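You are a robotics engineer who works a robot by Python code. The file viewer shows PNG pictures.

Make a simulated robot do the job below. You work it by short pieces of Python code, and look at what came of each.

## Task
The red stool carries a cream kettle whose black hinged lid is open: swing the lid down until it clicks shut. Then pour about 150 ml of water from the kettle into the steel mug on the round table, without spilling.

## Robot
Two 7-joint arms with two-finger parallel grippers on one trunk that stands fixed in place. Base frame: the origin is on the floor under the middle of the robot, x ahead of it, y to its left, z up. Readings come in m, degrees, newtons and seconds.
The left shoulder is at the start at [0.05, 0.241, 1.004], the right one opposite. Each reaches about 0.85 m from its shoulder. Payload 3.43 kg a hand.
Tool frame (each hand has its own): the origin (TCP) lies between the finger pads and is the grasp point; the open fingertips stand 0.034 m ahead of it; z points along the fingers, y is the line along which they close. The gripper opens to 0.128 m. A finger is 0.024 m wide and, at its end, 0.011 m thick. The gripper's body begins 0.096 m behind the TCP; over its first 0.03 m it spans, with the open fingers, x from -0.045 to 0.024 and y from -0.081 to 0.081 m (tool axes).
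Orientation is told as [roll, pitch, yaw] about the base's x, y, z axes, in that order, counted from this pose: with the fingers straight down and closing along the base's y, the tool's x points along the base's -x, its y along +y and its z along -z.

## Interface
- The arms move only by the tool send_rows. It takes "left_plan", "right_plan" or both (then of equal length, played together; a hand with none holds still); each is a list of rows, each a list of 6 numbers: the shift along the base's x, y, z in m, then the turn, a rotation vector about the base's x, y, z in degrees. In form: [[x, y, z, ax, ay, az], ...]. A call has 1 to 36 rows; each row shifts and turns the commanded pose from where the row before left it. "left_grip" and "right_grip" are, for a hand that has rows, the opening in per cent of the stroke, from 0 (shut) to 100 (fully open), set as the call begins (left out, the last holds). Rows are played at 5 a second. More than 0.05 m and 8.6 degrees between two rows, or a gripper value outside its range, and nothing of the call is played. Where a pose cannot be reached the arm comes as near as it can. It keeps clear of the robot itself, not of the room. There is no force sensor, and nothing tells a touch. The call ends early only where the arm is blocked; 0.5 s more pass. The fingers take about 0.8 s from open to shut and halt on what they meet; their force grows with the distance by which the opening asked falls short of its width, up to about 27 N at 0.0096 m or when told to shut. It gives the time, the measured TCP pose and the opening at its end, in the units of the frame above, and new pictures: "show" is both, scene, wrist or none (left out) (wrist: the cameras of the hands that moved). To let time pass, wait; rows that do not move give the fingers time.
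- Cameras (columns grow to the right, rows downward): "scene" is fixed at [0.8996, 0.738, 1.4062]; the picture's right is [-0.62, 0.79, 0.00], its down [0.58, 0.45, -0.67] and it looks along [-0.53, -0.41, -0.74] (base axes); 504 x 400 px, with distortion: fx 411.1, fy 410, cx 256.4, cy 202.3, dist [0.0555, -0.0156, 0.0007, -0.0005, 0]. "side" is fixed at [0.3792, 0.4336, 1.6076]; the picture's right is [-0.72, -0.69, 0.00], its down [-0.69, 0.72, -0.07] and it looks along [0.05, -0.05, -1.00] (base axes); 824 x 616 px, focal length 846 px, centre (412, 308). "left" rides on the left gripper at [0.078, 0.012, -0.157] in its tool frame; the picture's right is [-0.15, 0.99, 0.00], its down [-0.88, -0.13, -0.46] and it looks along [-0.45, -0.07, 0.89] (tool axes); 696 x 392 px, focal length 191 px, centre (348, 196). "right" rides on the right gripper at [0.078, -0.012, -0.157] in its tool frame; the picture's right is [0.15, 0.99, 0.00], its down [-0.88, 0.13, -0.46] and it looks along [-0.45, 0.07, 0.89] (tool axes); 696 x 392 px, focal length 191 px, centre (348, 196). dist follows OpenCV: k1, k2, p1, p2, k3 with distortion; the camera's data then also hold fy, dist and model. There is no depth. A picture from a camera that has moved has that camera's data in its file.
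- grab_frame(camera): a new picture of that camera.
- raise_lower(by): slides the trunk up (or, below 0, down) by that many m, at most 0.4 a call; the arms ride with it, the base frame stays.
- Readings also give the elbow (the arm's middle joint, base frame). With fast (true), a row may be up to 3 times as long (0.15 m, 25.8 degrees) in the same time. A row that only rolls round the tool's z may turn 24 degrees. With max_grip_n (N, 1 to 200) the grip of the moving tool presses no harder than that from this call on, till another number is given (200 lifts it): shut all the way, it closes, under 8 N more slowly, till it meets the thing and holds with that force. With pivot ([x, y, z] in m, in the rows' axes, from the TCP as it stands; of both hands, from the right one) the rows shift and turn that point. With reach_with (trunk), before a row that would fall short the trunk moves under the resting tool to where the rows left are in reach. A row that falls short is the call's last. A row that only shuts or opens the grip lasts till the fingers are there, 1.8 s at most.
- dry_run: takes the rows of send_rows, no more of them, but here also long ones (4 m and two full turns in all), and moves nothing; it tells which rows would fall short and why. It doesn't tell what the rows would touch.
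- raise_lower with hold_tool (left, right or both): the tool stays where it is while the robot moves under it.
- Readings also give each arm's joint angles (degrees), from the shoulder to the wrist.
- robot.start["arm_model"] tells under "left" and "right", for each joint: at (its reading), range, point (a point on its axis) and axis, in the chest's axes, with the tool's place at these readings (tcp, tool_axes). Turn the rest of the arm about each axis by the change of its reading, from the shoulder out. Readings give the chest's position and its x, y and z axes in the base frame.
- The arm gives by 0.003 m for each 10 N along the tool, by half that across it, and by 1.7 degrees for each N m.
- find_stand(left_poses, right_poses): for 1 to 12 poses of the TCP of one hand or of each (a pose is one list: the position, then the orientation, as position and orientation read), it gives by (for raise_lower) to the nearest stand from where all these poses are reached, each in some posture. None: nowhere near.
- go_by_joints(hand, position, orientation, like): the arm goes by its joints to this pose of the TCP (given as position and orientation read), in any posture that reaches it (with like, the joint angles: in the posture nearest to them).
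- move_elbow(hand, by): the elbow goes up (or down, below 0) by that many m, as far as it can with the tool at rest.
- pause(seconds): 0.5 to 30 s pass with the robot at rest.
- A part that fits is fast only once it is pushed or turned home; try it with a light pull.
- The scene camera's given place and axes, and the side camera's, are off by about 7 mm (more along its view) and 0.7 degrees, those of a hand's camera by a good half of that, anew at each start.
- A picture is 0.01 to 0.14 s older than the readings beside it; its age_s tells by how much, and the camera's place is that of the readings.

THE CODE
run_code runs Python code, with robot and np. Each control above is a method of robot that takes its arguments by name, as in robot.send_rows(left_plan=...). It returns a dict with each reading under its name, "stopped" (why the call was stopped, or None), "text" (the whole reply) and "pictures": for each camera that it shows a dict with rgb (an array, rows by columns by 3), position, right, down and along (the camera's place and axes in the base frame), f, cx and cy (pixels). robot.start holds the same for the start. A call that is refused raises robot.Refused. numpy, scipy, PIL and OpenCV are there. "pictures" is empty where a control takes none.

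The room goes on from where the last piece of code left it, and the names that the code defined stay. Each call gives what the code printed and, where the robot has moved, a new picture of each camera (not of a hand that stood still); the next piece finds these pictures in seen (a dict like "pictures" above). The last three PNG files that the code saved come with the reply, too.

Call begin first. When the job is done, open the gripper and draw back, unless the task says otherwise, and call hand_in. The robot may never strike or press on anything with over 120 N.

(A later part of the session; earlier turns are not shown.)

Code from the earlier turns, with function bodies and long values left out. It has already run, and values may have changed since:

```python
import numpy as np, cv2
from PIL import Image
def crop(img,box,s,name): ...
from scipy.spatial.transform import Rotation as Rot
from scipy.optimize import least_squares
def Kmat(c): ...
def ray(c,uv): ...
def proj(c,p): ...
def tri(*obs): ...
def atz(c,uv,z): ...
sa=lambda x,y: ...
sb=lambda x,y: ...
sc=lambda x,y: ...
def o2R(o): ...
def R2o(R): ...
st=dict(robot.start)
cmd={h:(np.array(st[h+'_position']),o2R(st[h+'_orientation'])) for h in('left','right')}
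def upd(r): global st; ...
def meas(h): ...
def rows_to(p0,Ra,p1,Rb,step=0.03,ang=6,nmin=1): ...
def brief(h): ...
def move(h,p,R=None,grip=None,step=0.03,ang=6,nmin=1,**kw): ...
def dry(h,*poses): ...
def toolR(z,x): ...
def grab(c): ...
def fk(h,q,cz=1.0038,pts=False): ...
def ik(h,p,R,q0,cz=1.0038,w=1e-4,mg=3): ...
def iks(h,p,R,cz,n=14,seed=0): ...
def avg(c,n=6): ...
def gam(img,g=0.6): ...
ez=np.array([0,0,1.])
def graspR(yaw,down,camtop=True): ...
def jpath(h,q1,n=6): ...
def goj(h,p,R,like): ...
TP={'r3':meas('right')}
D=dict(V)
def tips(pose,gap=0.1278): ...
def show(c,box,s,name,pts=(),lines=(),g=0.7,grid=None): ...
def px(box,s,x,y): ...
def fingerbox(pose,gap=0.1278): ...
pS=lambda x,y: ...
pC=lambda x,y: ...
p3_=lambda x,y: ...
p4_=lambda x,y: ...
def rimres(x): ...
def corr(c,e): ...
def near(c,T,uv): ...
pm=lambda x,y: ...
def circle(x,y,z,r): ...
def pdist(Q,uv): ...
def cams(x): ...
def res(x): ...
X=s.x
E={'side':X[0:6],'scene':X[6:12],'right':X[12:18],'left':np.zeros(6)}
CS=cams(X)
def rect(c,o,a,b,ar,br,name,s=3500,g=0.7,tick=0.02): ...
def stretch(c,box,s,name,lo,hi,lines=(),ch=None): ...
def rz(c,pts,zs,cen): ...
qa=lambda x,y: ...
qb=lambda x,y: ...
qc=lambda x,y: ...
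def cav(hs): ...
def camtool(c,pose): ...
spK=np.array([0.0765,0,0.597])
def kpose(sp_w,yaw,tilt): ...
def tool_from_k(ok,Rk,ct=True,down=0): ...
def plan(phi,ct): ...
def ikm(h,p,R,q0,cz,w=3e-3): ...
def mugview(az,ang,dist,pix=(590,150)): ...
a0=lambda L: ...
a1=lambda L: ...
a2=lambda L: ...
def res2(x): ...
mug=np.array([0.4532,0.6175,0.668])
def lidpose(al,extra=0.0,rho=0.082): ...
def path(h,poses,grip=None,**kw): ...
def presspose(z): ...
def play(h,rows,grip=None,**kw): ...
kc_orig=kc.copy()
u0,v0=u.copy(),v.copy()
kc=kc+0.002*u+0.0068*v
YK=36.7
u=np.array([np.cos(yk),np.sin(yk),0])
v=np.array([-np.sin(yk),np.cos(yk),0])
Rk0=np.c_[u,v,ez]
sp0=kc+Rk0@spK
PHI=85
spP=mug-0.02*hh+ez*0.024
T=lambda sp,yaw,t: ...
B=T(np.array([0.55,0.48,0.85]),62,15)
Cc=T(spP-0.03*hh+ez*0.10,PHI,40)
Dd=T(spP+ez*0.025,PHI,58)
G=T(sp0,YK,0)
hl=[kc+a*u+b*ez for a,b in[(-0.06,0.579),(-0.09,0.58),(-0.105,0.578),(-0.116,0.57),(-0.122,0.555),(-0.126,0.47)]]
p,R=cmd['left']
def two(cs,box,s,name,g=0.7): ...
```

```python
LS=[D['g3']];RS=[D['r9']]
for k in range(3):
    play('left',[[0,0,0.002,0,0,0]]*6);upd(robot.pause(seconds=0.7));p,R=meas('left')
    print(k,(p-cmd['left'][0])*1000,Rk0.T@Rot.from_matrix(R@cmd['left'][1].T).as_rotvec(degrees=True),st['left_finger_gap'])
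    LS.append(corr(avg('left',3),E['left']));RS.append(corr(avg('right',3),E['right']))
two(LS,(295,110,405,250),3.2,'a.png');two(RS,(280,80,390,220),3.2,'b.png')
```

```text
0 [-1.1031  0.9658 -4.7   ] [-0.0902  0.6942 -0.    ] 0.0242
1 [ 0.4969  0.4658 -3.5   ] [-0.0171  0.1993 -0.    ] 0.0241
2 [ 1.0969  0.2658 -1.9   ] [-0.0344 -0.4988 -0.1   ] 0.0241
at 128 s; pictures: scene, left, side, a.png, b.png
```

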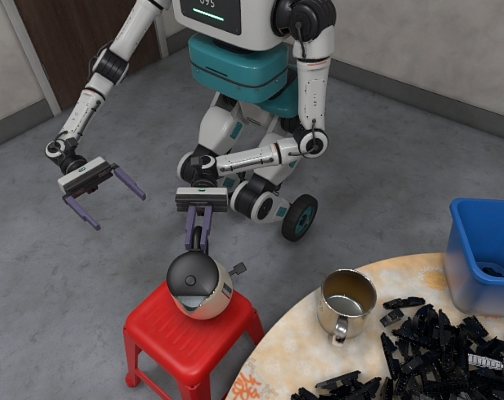

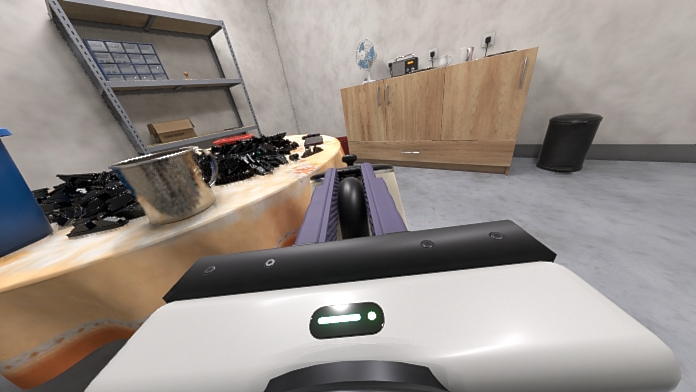

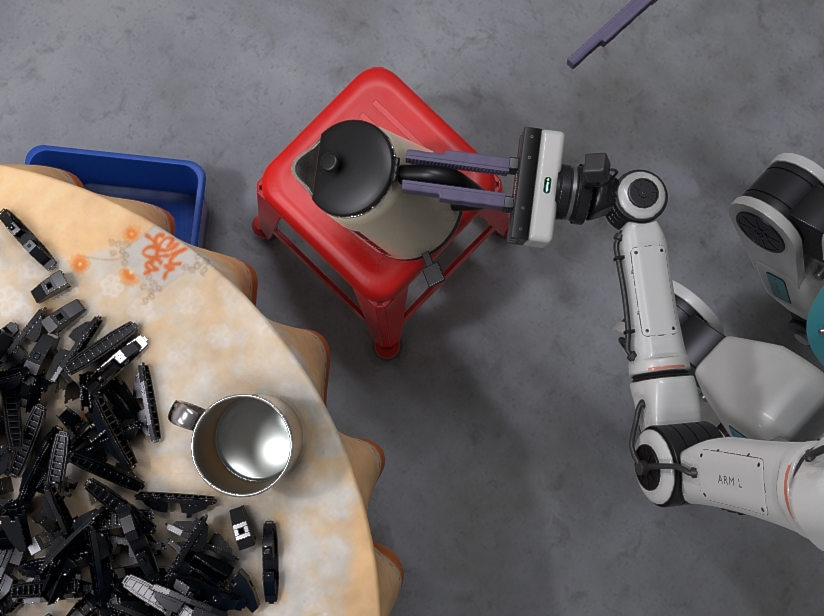

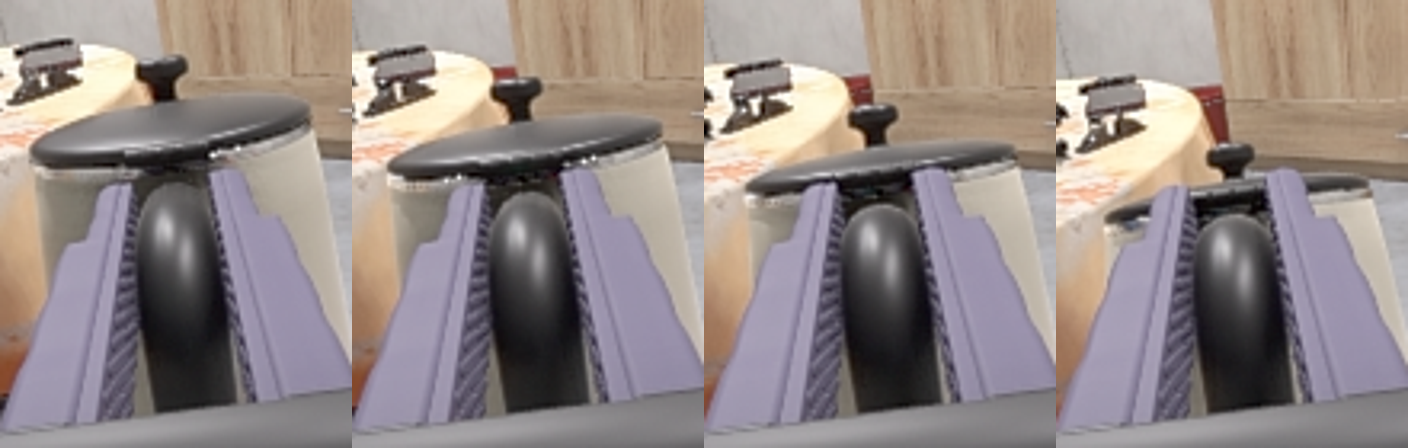

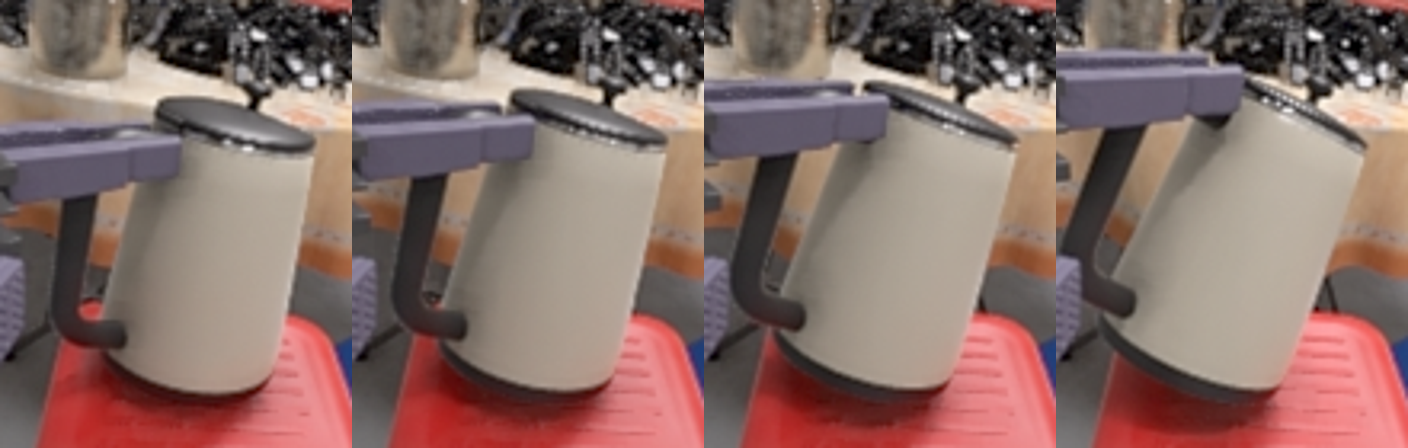

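```python
play('left',[[0,0,0.002,0,0,0]]*10);upd(robot.pause(seconds=1.5));brief('left')
D['hs']=corr(avg('side',3),E['side']);D['hc']=corr(avg('scene',3),E['scene']);D['hr']=corr(avg('right',3),E['right']);D['hl']=corr(avg('left',3),E['left'])
knK=np.array([0.013,0,0.625]);plK=np.c_[u0,v0,ez].T@(X[40:43]-kc_orig);lipK=np.array([0.0775,0,0.597]);print(plK)
hK=np.array([[a,0,b] for a,b in[(-0.06,0.579),(-0.09,0.58),(-0.105,0.578),(-0.116,0.57),(-0.122,0.555),(-0.126,0.47),(-0.122,0.456),(-0.11,0.448),(-0.078,0.441)]])
def wire(ok,Rk): return [ok+L@Rk.T for L in(circle(0,0,0.597,0.059),circle(0,0,0.42,0.0776),circle(0,0,0.408,0.074),hK)],[ok+Rk@w for w in(knK,plK,lipK)]
show(D['hs'],(280,100,520,310),4.5,'a.png');show(D['hc'],(150,200,270,350),7,'b.png');show(D['hr'],(260,70,400,220),7,'c.png')
```

```text
left t 131.9 [0.5164, 0.2535, 0.6547] [4.8, 89.8, -138.6] gap 0.0241 q [5.7, 13.8, -40.9, 93.3, 103.8, 77.0, 91.5] elb [0.095, 0.3005, 0.6844] chest 0.9829 stop None
[-0.0549  0.0964  0.4257]
at 132 s; pictures: scene, left, side, a.png, b.png, c.png
```

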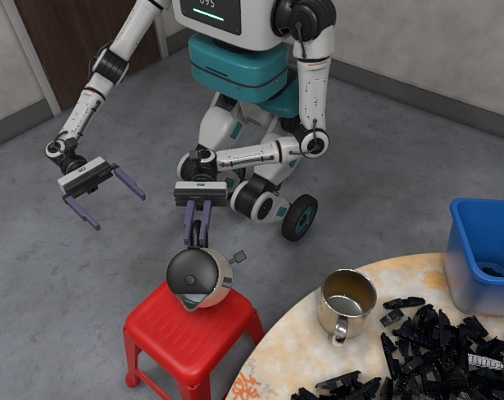

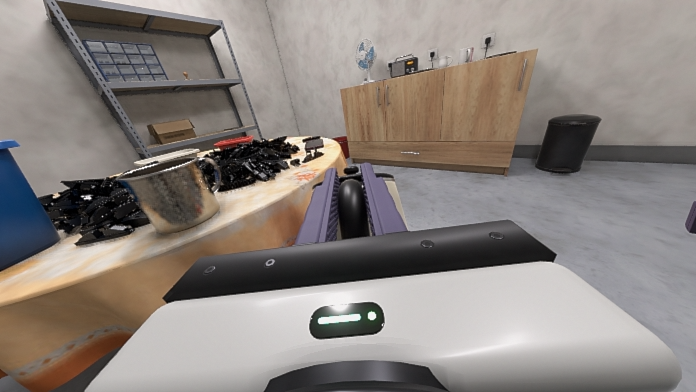

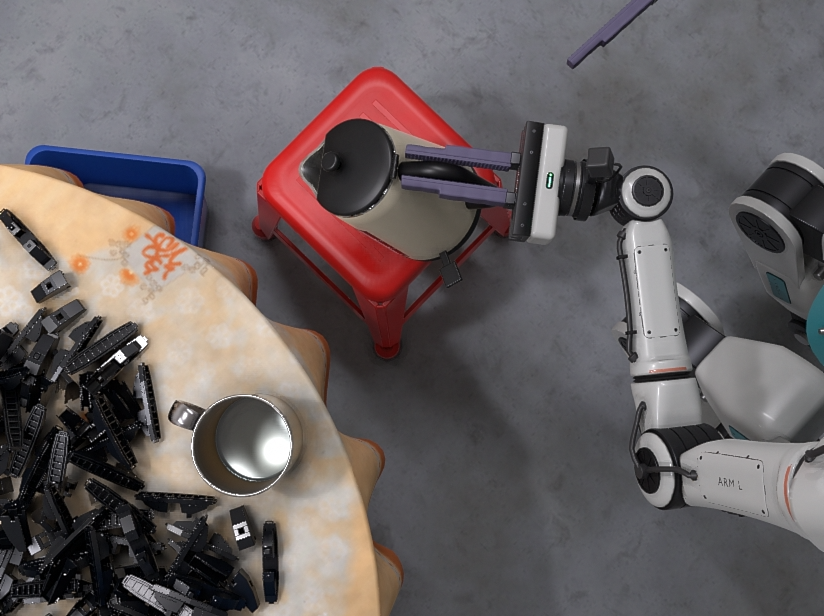

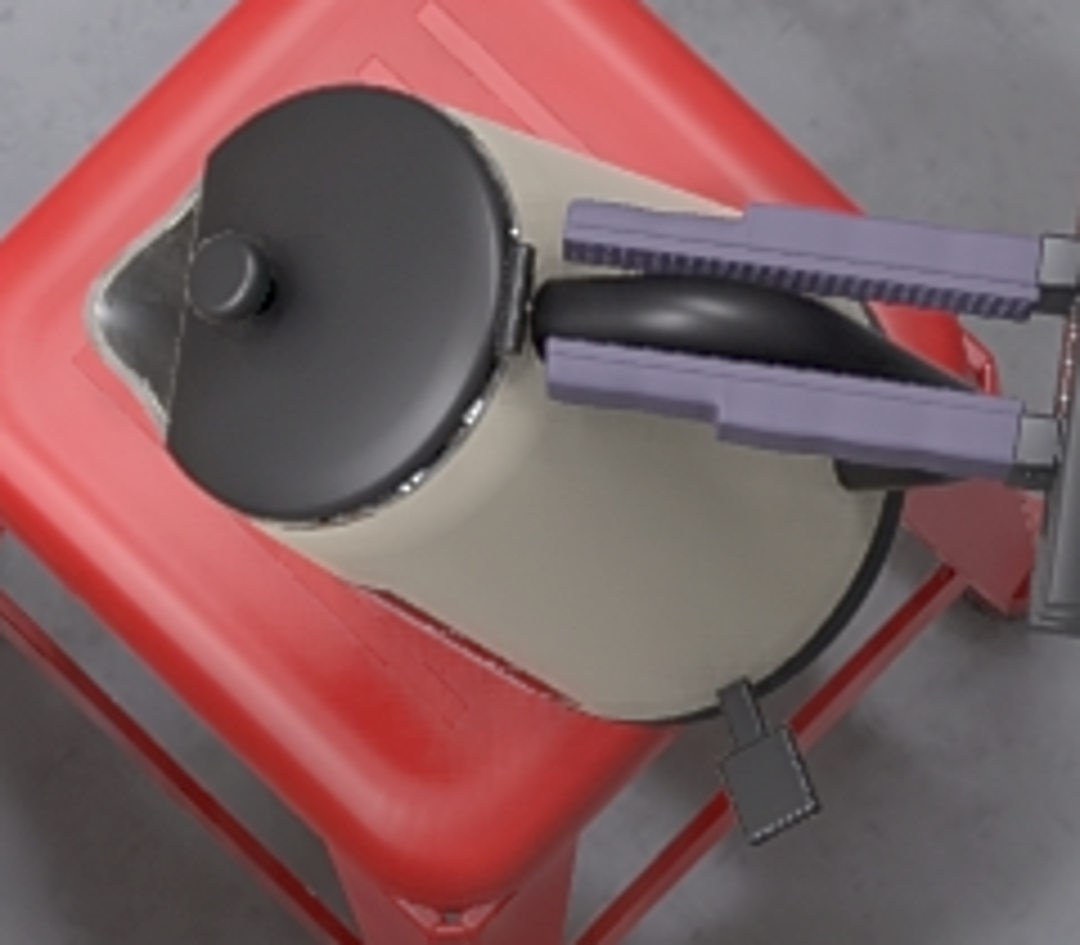

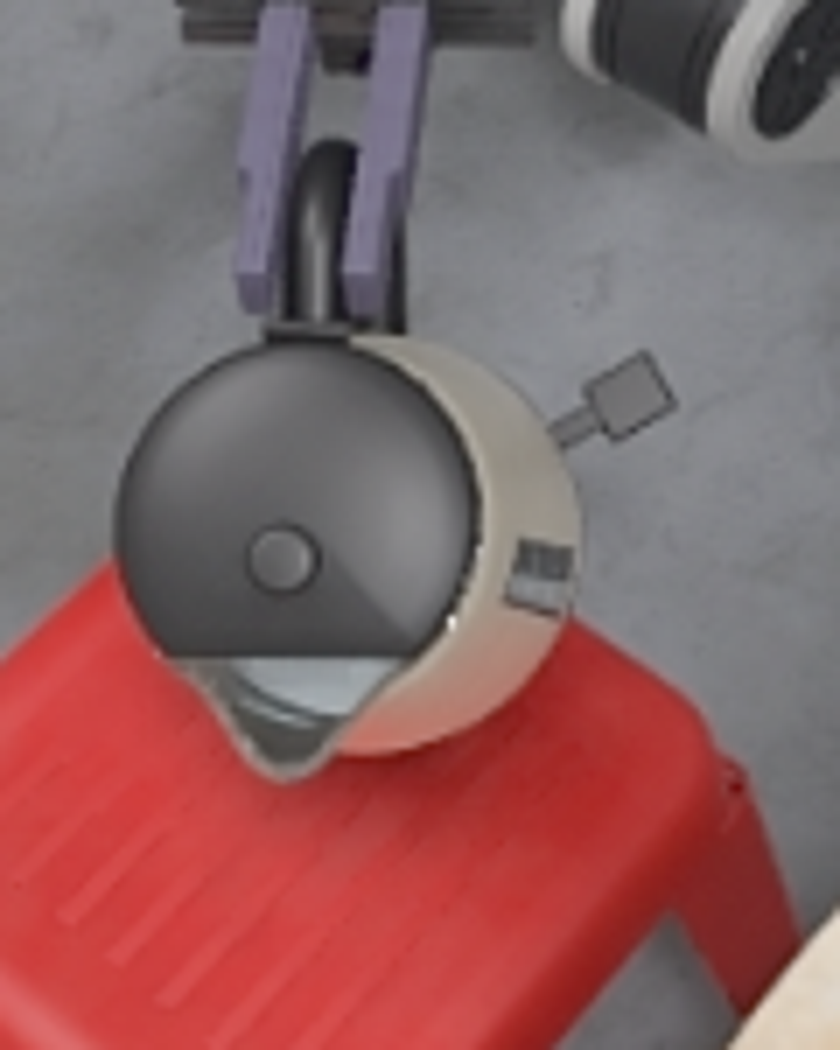

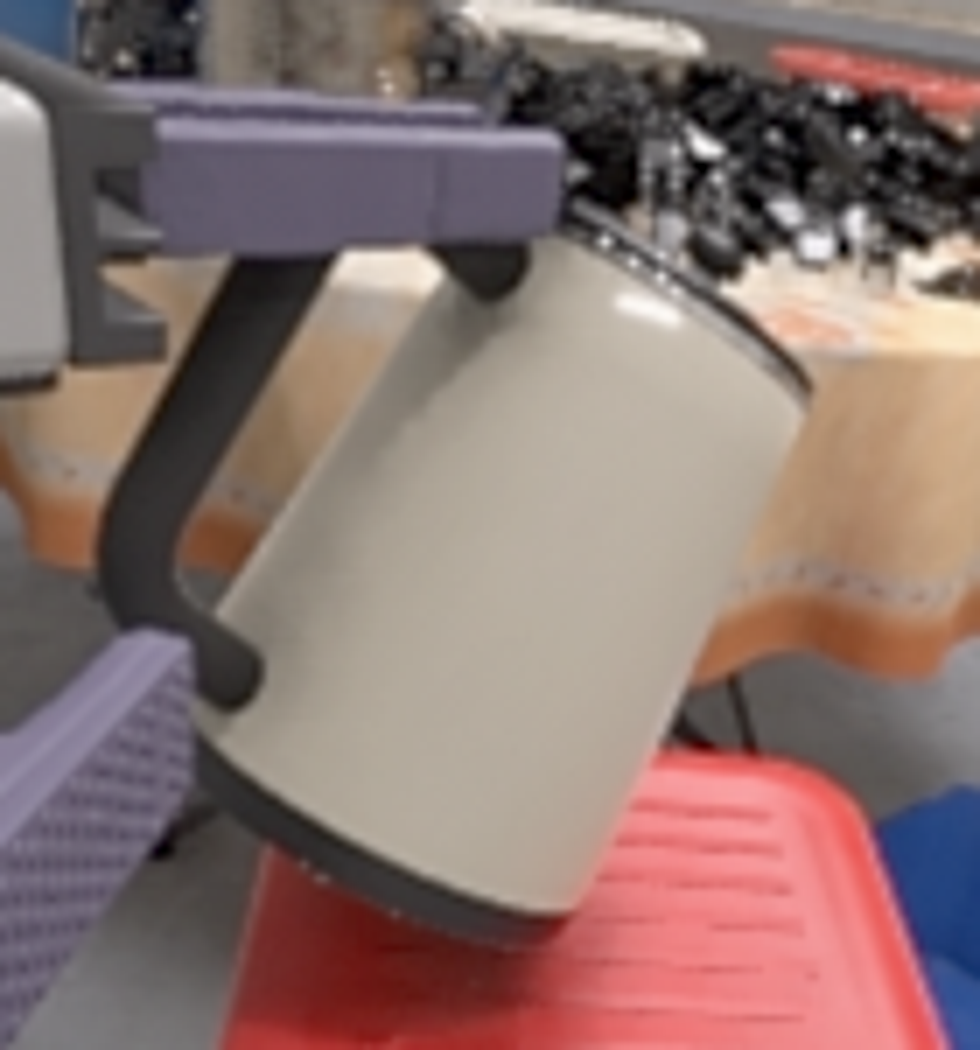

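```python
def fitk(obs,x0):
    def pose(x):
        Rk=Rot.from_euler('ZYX',x[3:6],degrees=True).as_matrix();return x[:3]-Rk@np.array([0,0,0.52]),Rk
    def f(x):
        ok,Rk=pose(x);return np.concatenate([proj(c,ok+Rk@w)[0]-uv for c,w,uv in obs])
    s=least_squares(f,x0,x_scale=[.01]*3+[1]*3);print('fit',s.x,'res',s.fun.round(1));return pose(s.x)
a=lambda x,y:px((280,100),4.5,x,y);b=lambda x,y:px((150,200),7,x,y)
hgK=np.array([-0.0605,0,0.600])
ok,Rk=fitk([(D['hs'],knK,a(226,276)),(D['hs'],lipK,a(91,312)),(D['hs'],plK,a(767,785)),(D['hs'],hgK,a(520,298)),(D['hc'],knK,b(283,559)),(D['hc'],lipK,b(288,778)),(D['hc'],plK,b(631,396)),(D['hc'],hgK,b(312,332))],np.r_[kc[:2],0.55,YK,28,0])
L,Pp=wire(ok,Rk)
show(D['hr'],(260,70,400,220),7,'c.png',lines=L,pts=Pp)
p,R=meas('left')
# fixed point of the slip
Rg=TP['grasp'][1];pg=TP['grasp'][0]
A0=Rg.T@Rk0;b0=Rg.T@(kc-pg);A1=R.T@Rk;b1=R.T@(ok-p)
M=(A1-A0)[np.ix_([0,2],[0,2])];w=np.linalg.solve(M,(b0-b1)[[0,2]]);print('pivot in kettle frame',w)
print('front edge',Rk0.T@(ok+Rk@np.array([0.074,0,0.408])-kc))
# stool top height from slot features
print(tri((CS['S'],pS(565,15)),(CS['r4'],p4_(432,850))))
```

```text
fit [ 0.5612  0.2881  0.5474 37.5086 29.7749  0.5273] res [-0.2  0.4  0.1 -0.2  0.1  0.3 -0.2  0.3 -0.1  0.1  0.1 -0.7 -0.3  0.4 -1.1  0. ]
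pivot in kettle frame [-0.1184  0.5762]
front edge [-0.0336  0.0012  0.4134]
(array([0.6776, 0.1932, 0.3839]), [0.0098, 0.0098])
at 132 s; pictures: c.png
```

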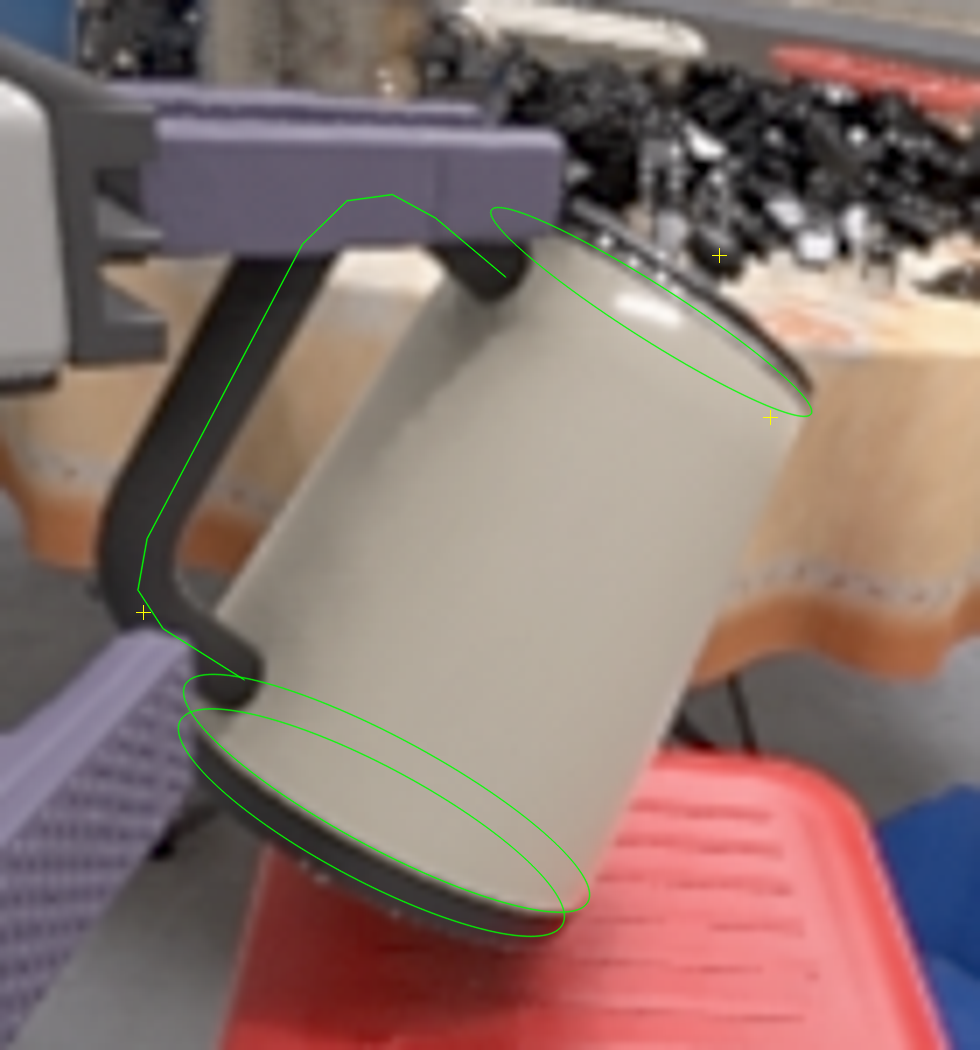

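```python
for w in[(257,180),(378,68),(497,185),(382,303)]:print(atz(CS['S'],w,0.40))
p,R=cmd['left']
move('left',p+0.006*ez,R,nmin=3)
def smooth(n):
    s=np.linspace(0,1,n+1);return (10*s**3-15*s**4+6*s**5)[1:]
p,R=cmd['left'];path('left',[(p+s*(0.095*u-0.005*v),R) for s in smooth(16)])
upd(robot.pause(seconds=0.5));D['hs2']=corr(avg('side',2),E['side']);D['hr2']=corr(avg('right',2),E['right'])
p2,R2=meas('left');p1=np.array([0.5164,0.2535,0.6547]);L,Pp=wire(ok+p2-p1,Rk)
show(D['hr2'],(280,70,440,230),6,'c.png',lines=L,pts=Pp);show(D['hs2'],(210,60,470,300),4,'a.png',lines=L,pts=Pp)
```

```text
[0.7238 0.3928 0.4   ]
[0.7143 0.1551 0.4   ]
[0.4728 0.1587 0.4   ]
[0.4723 0.3943 0.4   ]
left t 133.4 [0.5164, 0.2522, 0.6579] [33.0, 90.0, -110.5] gap 0.0238 q [5.7, 13.8, -40.7, 94.0, 103.9, 77.0, 90.7] elb [0.095, 0.3005, 0.6844] chest 0.9828 stop None
left t 136.7 [0.5941, 0.3052, 0.658] [171.3, 89.8, 28.0] gap 0.0238 q [15.9, 16.1, -36.6, 81.7, 110.4, 68.6, 94.6] elb [0.1475, 0.3143, 0.6989] chest 0.9835 stop None
at 137 s; pictures: scene, left, side, c.png, a.png
```

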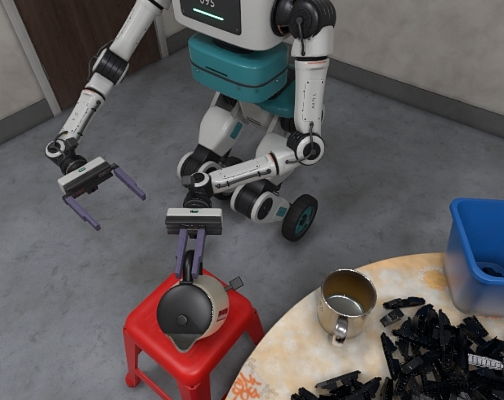

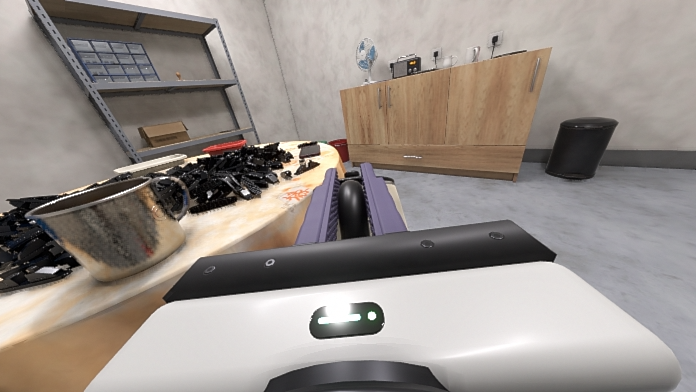

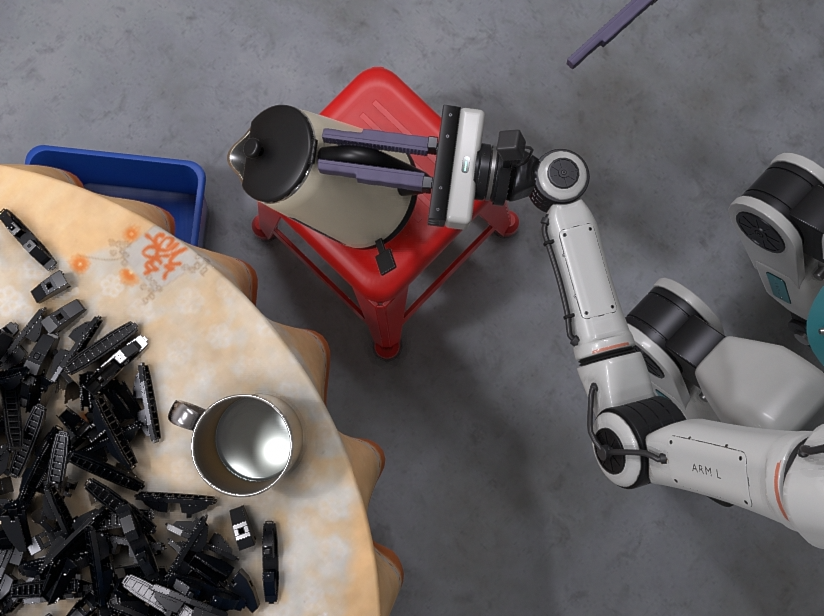

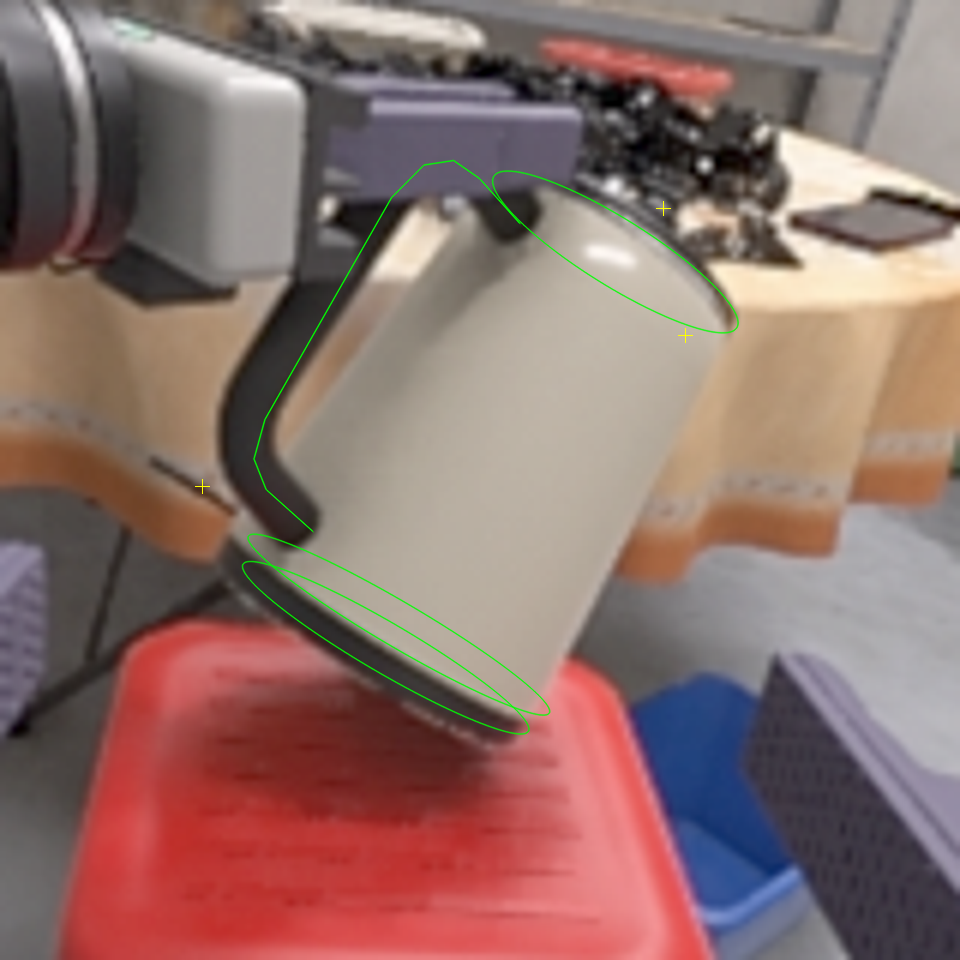

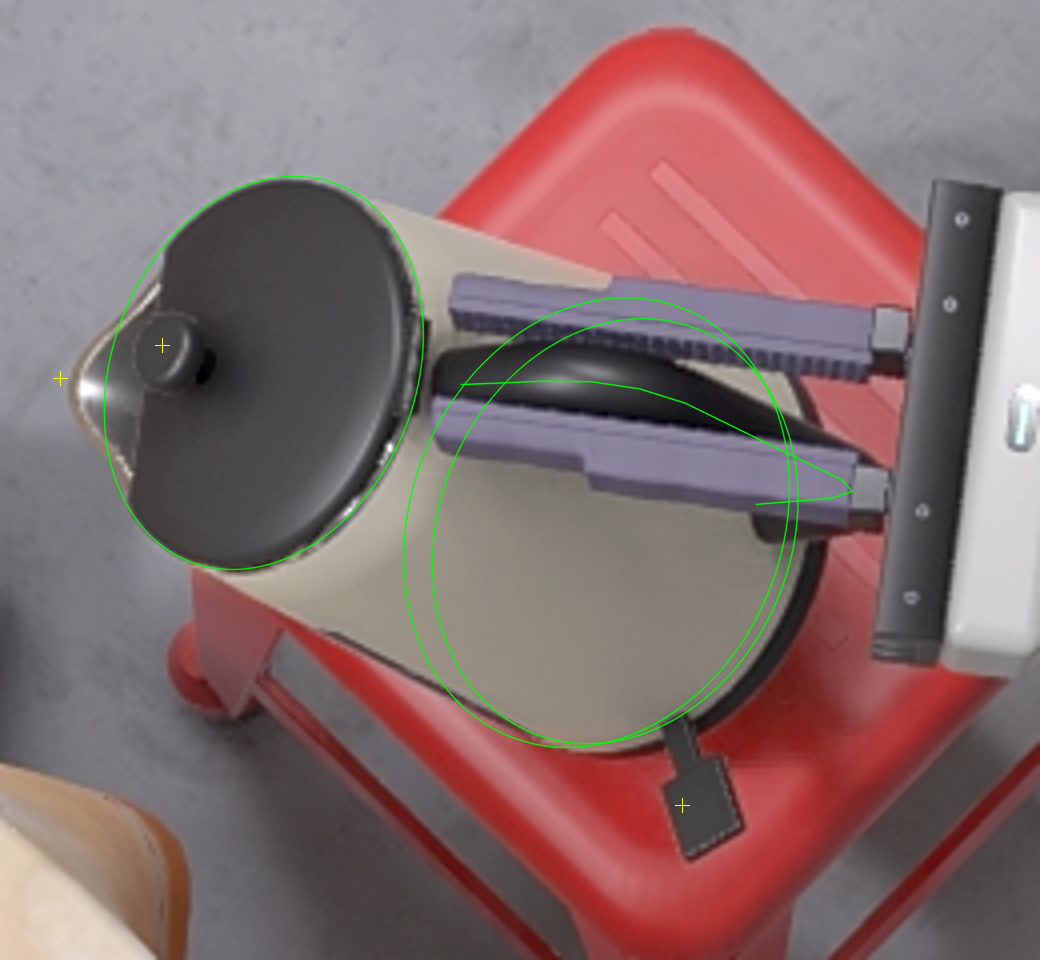

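```python
p,R=cmd['left'];pm_=meas('left')[0];print(p,pm_)
def piv(t):
    t=np.radians(t);return (-0.1924*np.cos(t)+0.170*np.sin(t))*u+(0.1924*np.sin(t)+0.170*np.cos(t))*ez
pc=p.copy();pc[2]=0.653
move('left',pc,R,step=0.0015)
path('left',[(pc+piv(t)-piv(32),R) for t in np.arange(31,13,-1.2)])
c1=corr(avg('right',2),E['right'])
path('left',[(pc+piv(t)-piv(32),R) for t in list(np.arange(12,2,-1.0))+[2,1.5,1,0.5,0,-0.3]])
upd(robot.pause(seconds=0.5));brief('left')
c2=corr(avg('right',2),E['right']);two([c1,c2],(270,70,420,230),4,'a.png')
```

```text
[0.5944 0.3058 0.6605] [0.5939 0.3049 0.6581]
left t 138.5 [0.5952, 0.3057, 0.6515] [176.6, 89.8, 33.3] gap 0.0238 q [16.0, 15.7, -36.9, 80.1, 109.6, 68.4, 96.1] elb [0.1497, 0.3153, 0.6962] chest 0.9835 stop None
left t 142.1 [0.5363, 0.261, 0.621] [-177.2, 88.6, 39.4] gap 0.0238 q [9.3, 12.8, -41.8, 81.7, 102.0, 75.4, 100.0] elb [0.114, 0.2987, 0.6859] chest 0.9846 stop None
left t 145.3 [0.5003, 0.2363, 0.5841] [-176.7, 88.7, 40.2] gap 0.0238 q [5.9, 9.2, -44.4, 76.0, 96.5, 78.7, 106.4] elb [0.0962, 0.2765, 0.6776] chest 0.9849 stop None
left t 145.8 [0.5003, 0.2363, 0.5841] [-176.8, 88.7, 39.9] gap 0.0238 q [5.9, 9.2, -44.4, 76.0, 96.5, 78.7, 106.4] elb [0.0962, 0.2765, 0.6776] chest 0.9846 stop None
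at 146 s; pictures: scene, left, side, a.png
```

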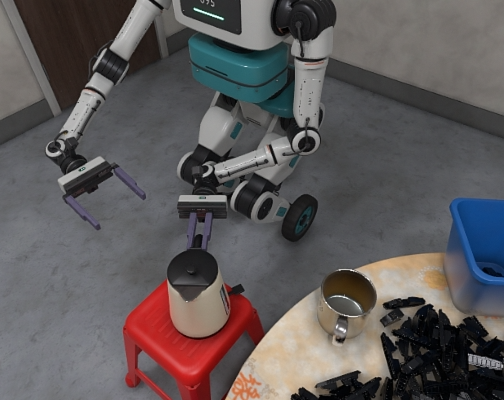

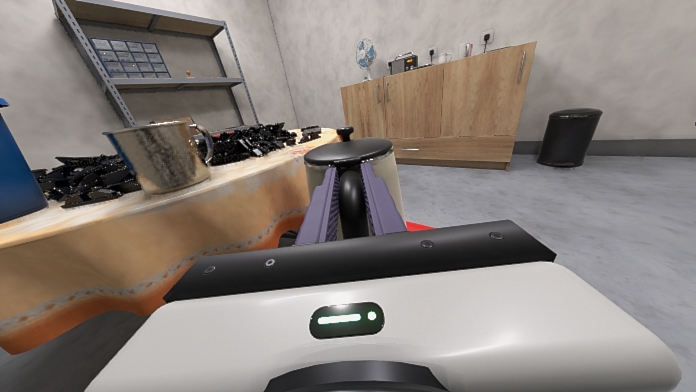

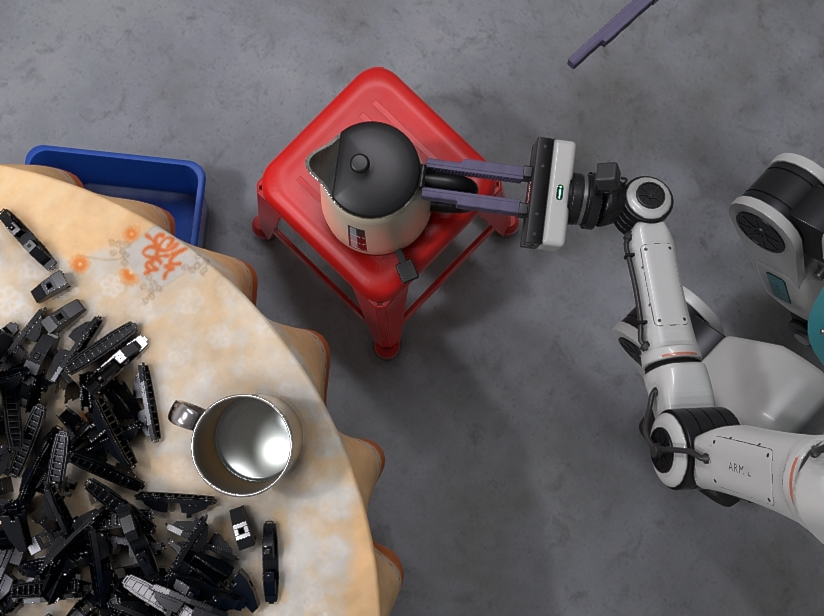

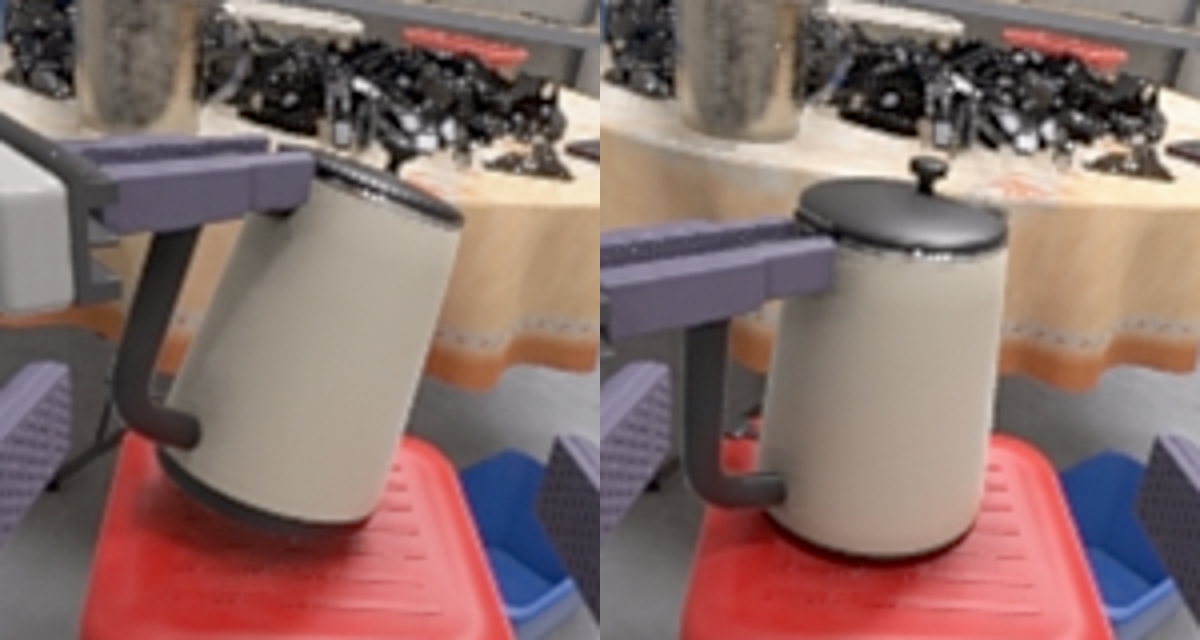

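```python
play('left',[[0,0,0.001,0,0,0]]*3)
play('left',[[0]*6]*3,grip=19);play('left',[[0]*6]*3,grip=45);brief('left')
p,R=cmd['left'];move('left',p-0.07*u,R,step=0.012)
def toolk(ok,Rk,de,zg=0.542,gapu=0.0):
    R=graspR(0,de);d=np.radians(de)
    zc=zg-0.04
    for i in range(4):
        uc=-np.sqrt(np.interp(zc,[0.455,0.47,0.5,0.53,0.56],[.0765,.0748,.072,.068,.0643])**2-0.012**2)-gapu
        tipu=uc-0.012*np.sin(d);tipz=zg-(0.123+tipu)*np.tan(d);zc=tipz+0.012*np.cos(d)
    tcp=np.array([tipu,0,tipz])-0.034*R[:,2]
    return ok+Rk@tcp,Rk@R
for de in(38,45):
 for phi in(90,110,130):
  hh_=np.array([np.cos(np.radians(phi)),np.sin(np.radians(phi)),0]);sP=mug-0.02*hh_+ez*0.024
  for c_ in(1.21,):
    print('de',de,'phi',phi,'cz',c_);q=np.array([20,10,-10,100,130,80,50.])
    for t,dz,bk in((15,0.14,0.08),(40,.09,0.03),(58,0.025,0),(68,0,0),(77,0,0)):
        p,R=toolk(*kpose(sP+ez*dz-bk*hh_,phi,t),de);q,e,m=ikm('left',p,R,q,c_);J=fk('left',q,c_,True)[2];print('  ',t,q.round(0),round(e,4),round(m),'el',J[3].round(2),'wr',J[5].round(2))
```

```text
left t 149.6 [0.4973, 0.2328, 0.5754] [-118.5, 89.9, 98.3] gap 0.0577 q [5.4, 8.8, -44.3, 76.1, 97.1, 78.5, 106.2] elb [0.0925, 0.2715, 0.6782] chest 0.9845 stop None
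left t 151.3 [0.4411, 0.1907, 0.5775] [-112.7, 90.0, 104.1] gap 0.0577 q [1.5, 7.9, -52.0, 80.1, 95.5, 87.4, 105.1] elb [0.0689, 0.267, 0.6736] chest 0.9846 stop None
de 38 phi 90 cz 1.21
   15 [ 18. -12.   2.  90. 129. 102.  77.] 0.0 11 el [0.16 0.18 0.93] wr [0.45 0.18 1.  ]
   40 [ 34. -17.  36.  96. 136. 105.  47.] 0.0 6 el [0.23 0.16 0.97] wr [0.45 0.34 1.07]
   58 [ 90.  -8. 117.  83.  88.  69.  16.] 0.0 15 el [0.36 0.21 1.2 ] wr [0.45 0.47 1.07]
   68 [ 86.   3. 115.  71.  90.  81.  15.] 0.0 26 el [0.36 0.27 1.18] wr [0.45 0.53 1.06]
   77 [ 86.  14. 117.  58.  87.  90.  17.] 0.0 25 el [0.35 0.33 1.18] wr [0.45 0.59 1.07]
de 38 phi 110 cz 1.21
   15 [ 54. -14.  35.  36. 108.  92. 103.] 0.0 9 el [0.31 0.18 1.05] wr [0.6  0.21 1.  ]
   40 [ 58. -16.  58.  67. 116.  91.  69.] 0.0 7 el [0.31 0.17 1.06] wr [0.55 0.35 1.07]
   58 [ 84.  -4. 110.  66.  92.  73.  46.] 0.0 19 el [0.36 0.24 1.17] wr [0.51 0.48 1.07]
   68 [ 83.   5. 111.  61.  97.  80.  40.] 0.0 28 el [0.35 0.29 1.17] wr [0.48 0.54 1.06]
   77 [ 85.  15. 114.  55.  97.  88.  38.] 0.0 27 el [0.34 0.34 1.17] wr [0.46 0.59 1.07]
de 38 phi 130 cz 1.21
   15 [ 70.   1.  47.   8. 105.  87. 126.] 0.0824 6 el [0.35 0.26 1.12] wr [0.63 0.28 1.03]
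   40 [ 76.  11.  79.   8.  94.  82. 112.] 0.0083 6 el [0.34 0.32 1.14] wr [0.63 0.4  1.08]
   58 [ 78.   6. 101.  43.  97.  76.  78.] 0.0 29 el [0.35 0.29 1.14] wr [0.55 0.5  1.07]
   68 [ 79.  10. 106.  47. 103.  78.  67.] 0.0 33 el [0.35 0.32 1.15] wr [0.51 0.55 1.06]
   77 [ 82.  16. 112.  50. 106.  83.  59.] 0.0 32 el [0.34 0.34 1.16] wr [0.47 0.59 1.07]
de 45 phi 90 cz 1.21
   15 [ 19. -13.   7.  92. 134. 103.  74.] 0.0 10 el [0.17 0.17 0.93] wr [0.45 0.21 1.01]
   40 [ 41. -19.  47.  95. 133. 105.  40.] 0.0 4 el [0.25 0.15 0.99] wr [0.45 0.36 1.07]
   58 [ 89.  -4. 117.  78.  89.  76.  15.] 0.0 19 el [0.36 0.24 1.19] wr [0.45 0.49 1.06]
   68 [ 85.   8. 117.  65.  90.  86.  16.] 0.0 29 el [0.35 0.3  1.17] wr [0.45 0.55 1.05]
   77 [ 84.  19. 119.  50.  88.  96.  20.] 0.0 19 el [0.33 0.36 1.17] wr [0.45 0.61 1.05]
de 45 phi 110 cz 1.21
   15 [ 52. -14.  35.  44. 115.  92.  97.] 0.0 9 el [0.3  0.18 1.04] wr [0.59 0.23 1.01]
   40 [ 82. -18. 102.  68.  88.  71.  60.] 0.0001 5 el [0.35 0.16 1.16] wr [0.54 0.38 1.07]
   58 [ 84.  -0. 111.  64.  96.  77.  43.] 0.0 23 el [0.36 0.26 1.17] wr [0.5  0.5  1.06]
   68 [ 82.   9. 114.  57. 100.  85.  39.] 0.0 30 el [0.35 0.31 1.16] wr [0.48 0.56 1.05]
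   77 [ 82.  19. 117.  49. 100.  92.  38.] 0.0 23 el [0.33 0.36 1.16] wr [0.46 0.61 1.05]
de 45 phi 130 cz 1.21
   15 [ 71.   2.  48.   8. 110.  84. 124.] 0.0697 6 el [0.35 0.27 1.12] wr [0.63 0.3  1.03]
   40 [ 76.  11.  88.  13.  93.  79. 107.] 0.0008 11 el [0.34 0.32 1.14] wr [0.62 0.42 1.07]
   58 [ 79.   8. 104.  44. 102.  77.  73.] 0.0 31 el [0.35 0.3  1.15] wr [0.53 0.52 1.06]
   68 [ 79.  13. 110.  47. 108.  80.  63.] 0.0 35 el [0.34 0.33 1.15] wr [0.5  0.57 1.05]
   77 [ 81.  19. 114.  47. 110.  85.  56.] 0.0 30 el [0.33 0.36 1.16] wr [0.46 0.61 1.05]
at 151 s; pictures: scene, left, side
```

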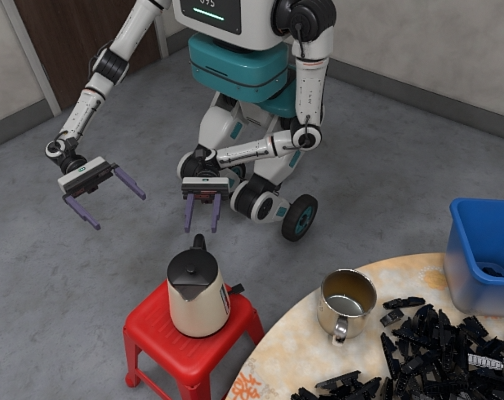

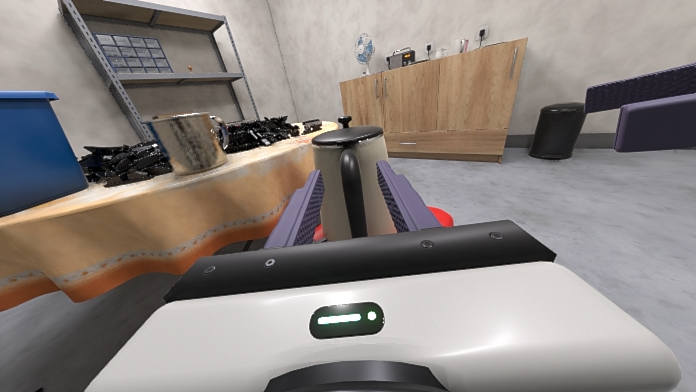

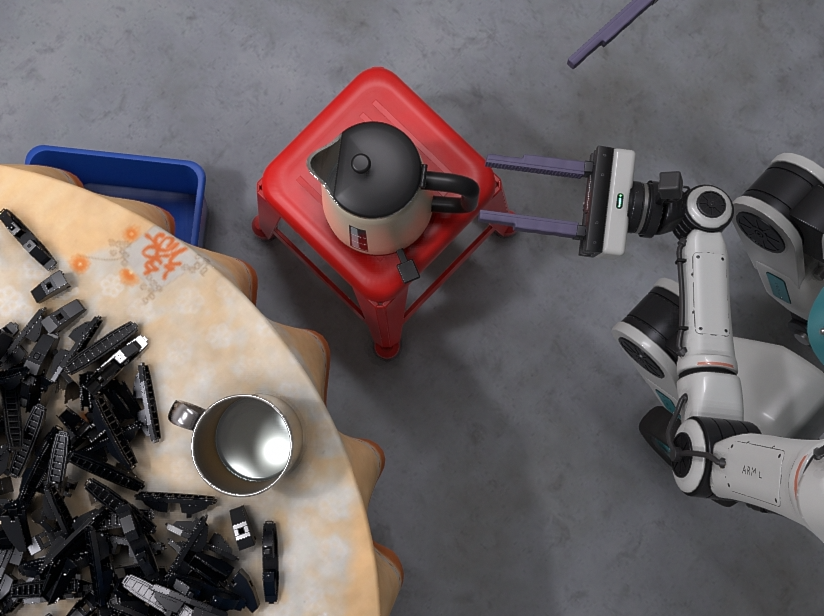

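```python
D['s10']=corr(avg('side',3),E['side']);D['l10']=corr(avg('left',3),E['left']);D['r10']=corr(avg('right',3),E['right'])
# register against the earlier upright picture on the lid plane
def reg(cref,kref,yref,c,x0):
    uu=np.array([np.cos(yref),np.sin(yref),0]);vv=np.array([-np.sin(yref),np.cos(yref),0])
    A,B=np.meshgrid(np.arange(-0.066,0.082,0.001),np.arange(-0.06,0.06,0.001));m=(np.hypot(A,B)<0.0575)|((A>0)&(abs(B)<0.04-0.45*A))|((A<0)&(abs(B)<0.013))
    A=A[m];B=B[m];Z=np.where(np.hypot(A-0.013,B)<0.013,0.622,0.600)
    from scipy.ndimage import map_coordinates,gaussian_filter
    def samp(c,k,y,sg):
        pts=np.c_[k[0]+A*np.cos(y)-B*np.sin(y),k[1]+A*np.sin(y)+B*np.cos(y),Z];q=proj(c,pts)
        return map_coordinates(gaussian_filter(np.log(c['rgb'].astype(float).mean(2)+10),sg),[q[:,1],q[:,0]],order=1)
    x=np.array(x0,float)
    for sg in(2,1,0.5):
        r0=samp(cref,kref,yref,sg);x=least_squares(lambda x:samp(c,x,x[2],sg)-r0,x,loss='soft_l1',f_scale=0.1,x_scale=[.001,.001,.02],diff_step=1e-4).x
    return x
KREF=(D['s6'],kc.copy(),np.radians(YK))
x=reg(*KREF,D['s10'],[0.575,0.293,np.radians(37)]);print(x,np.degrees(x[2]))
def setk(x):
    global kc,YK,u,v,Rk0,sp0
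    kc=np.array([x[0],x[1],0]);YK=np.degrees(x[2]);u=np.array([np.cos(x[2]),np.sin(x[2]),0]);v=np.cross(ez,u);Rk0=np.c_[u,v,ez];sp0=kc+Rk0@spK
setk(x);L,Pp=wire(kc,Rk0)
show(D['s10'],(290,105,500,295),5,'a.png',lines=L,pts=Pp);show(D['l10'],(290,100,410,250),6,'b.png',lines=L,pts=Pp);show(D['r10'],(280,90,390,220),7,'c.png',lines=L,pts=Pp)
```

```text
[0.5772 0.2943 0.6426] 36.81664529513471
at 151 s; pictures: a.png, b.png, c.png
```

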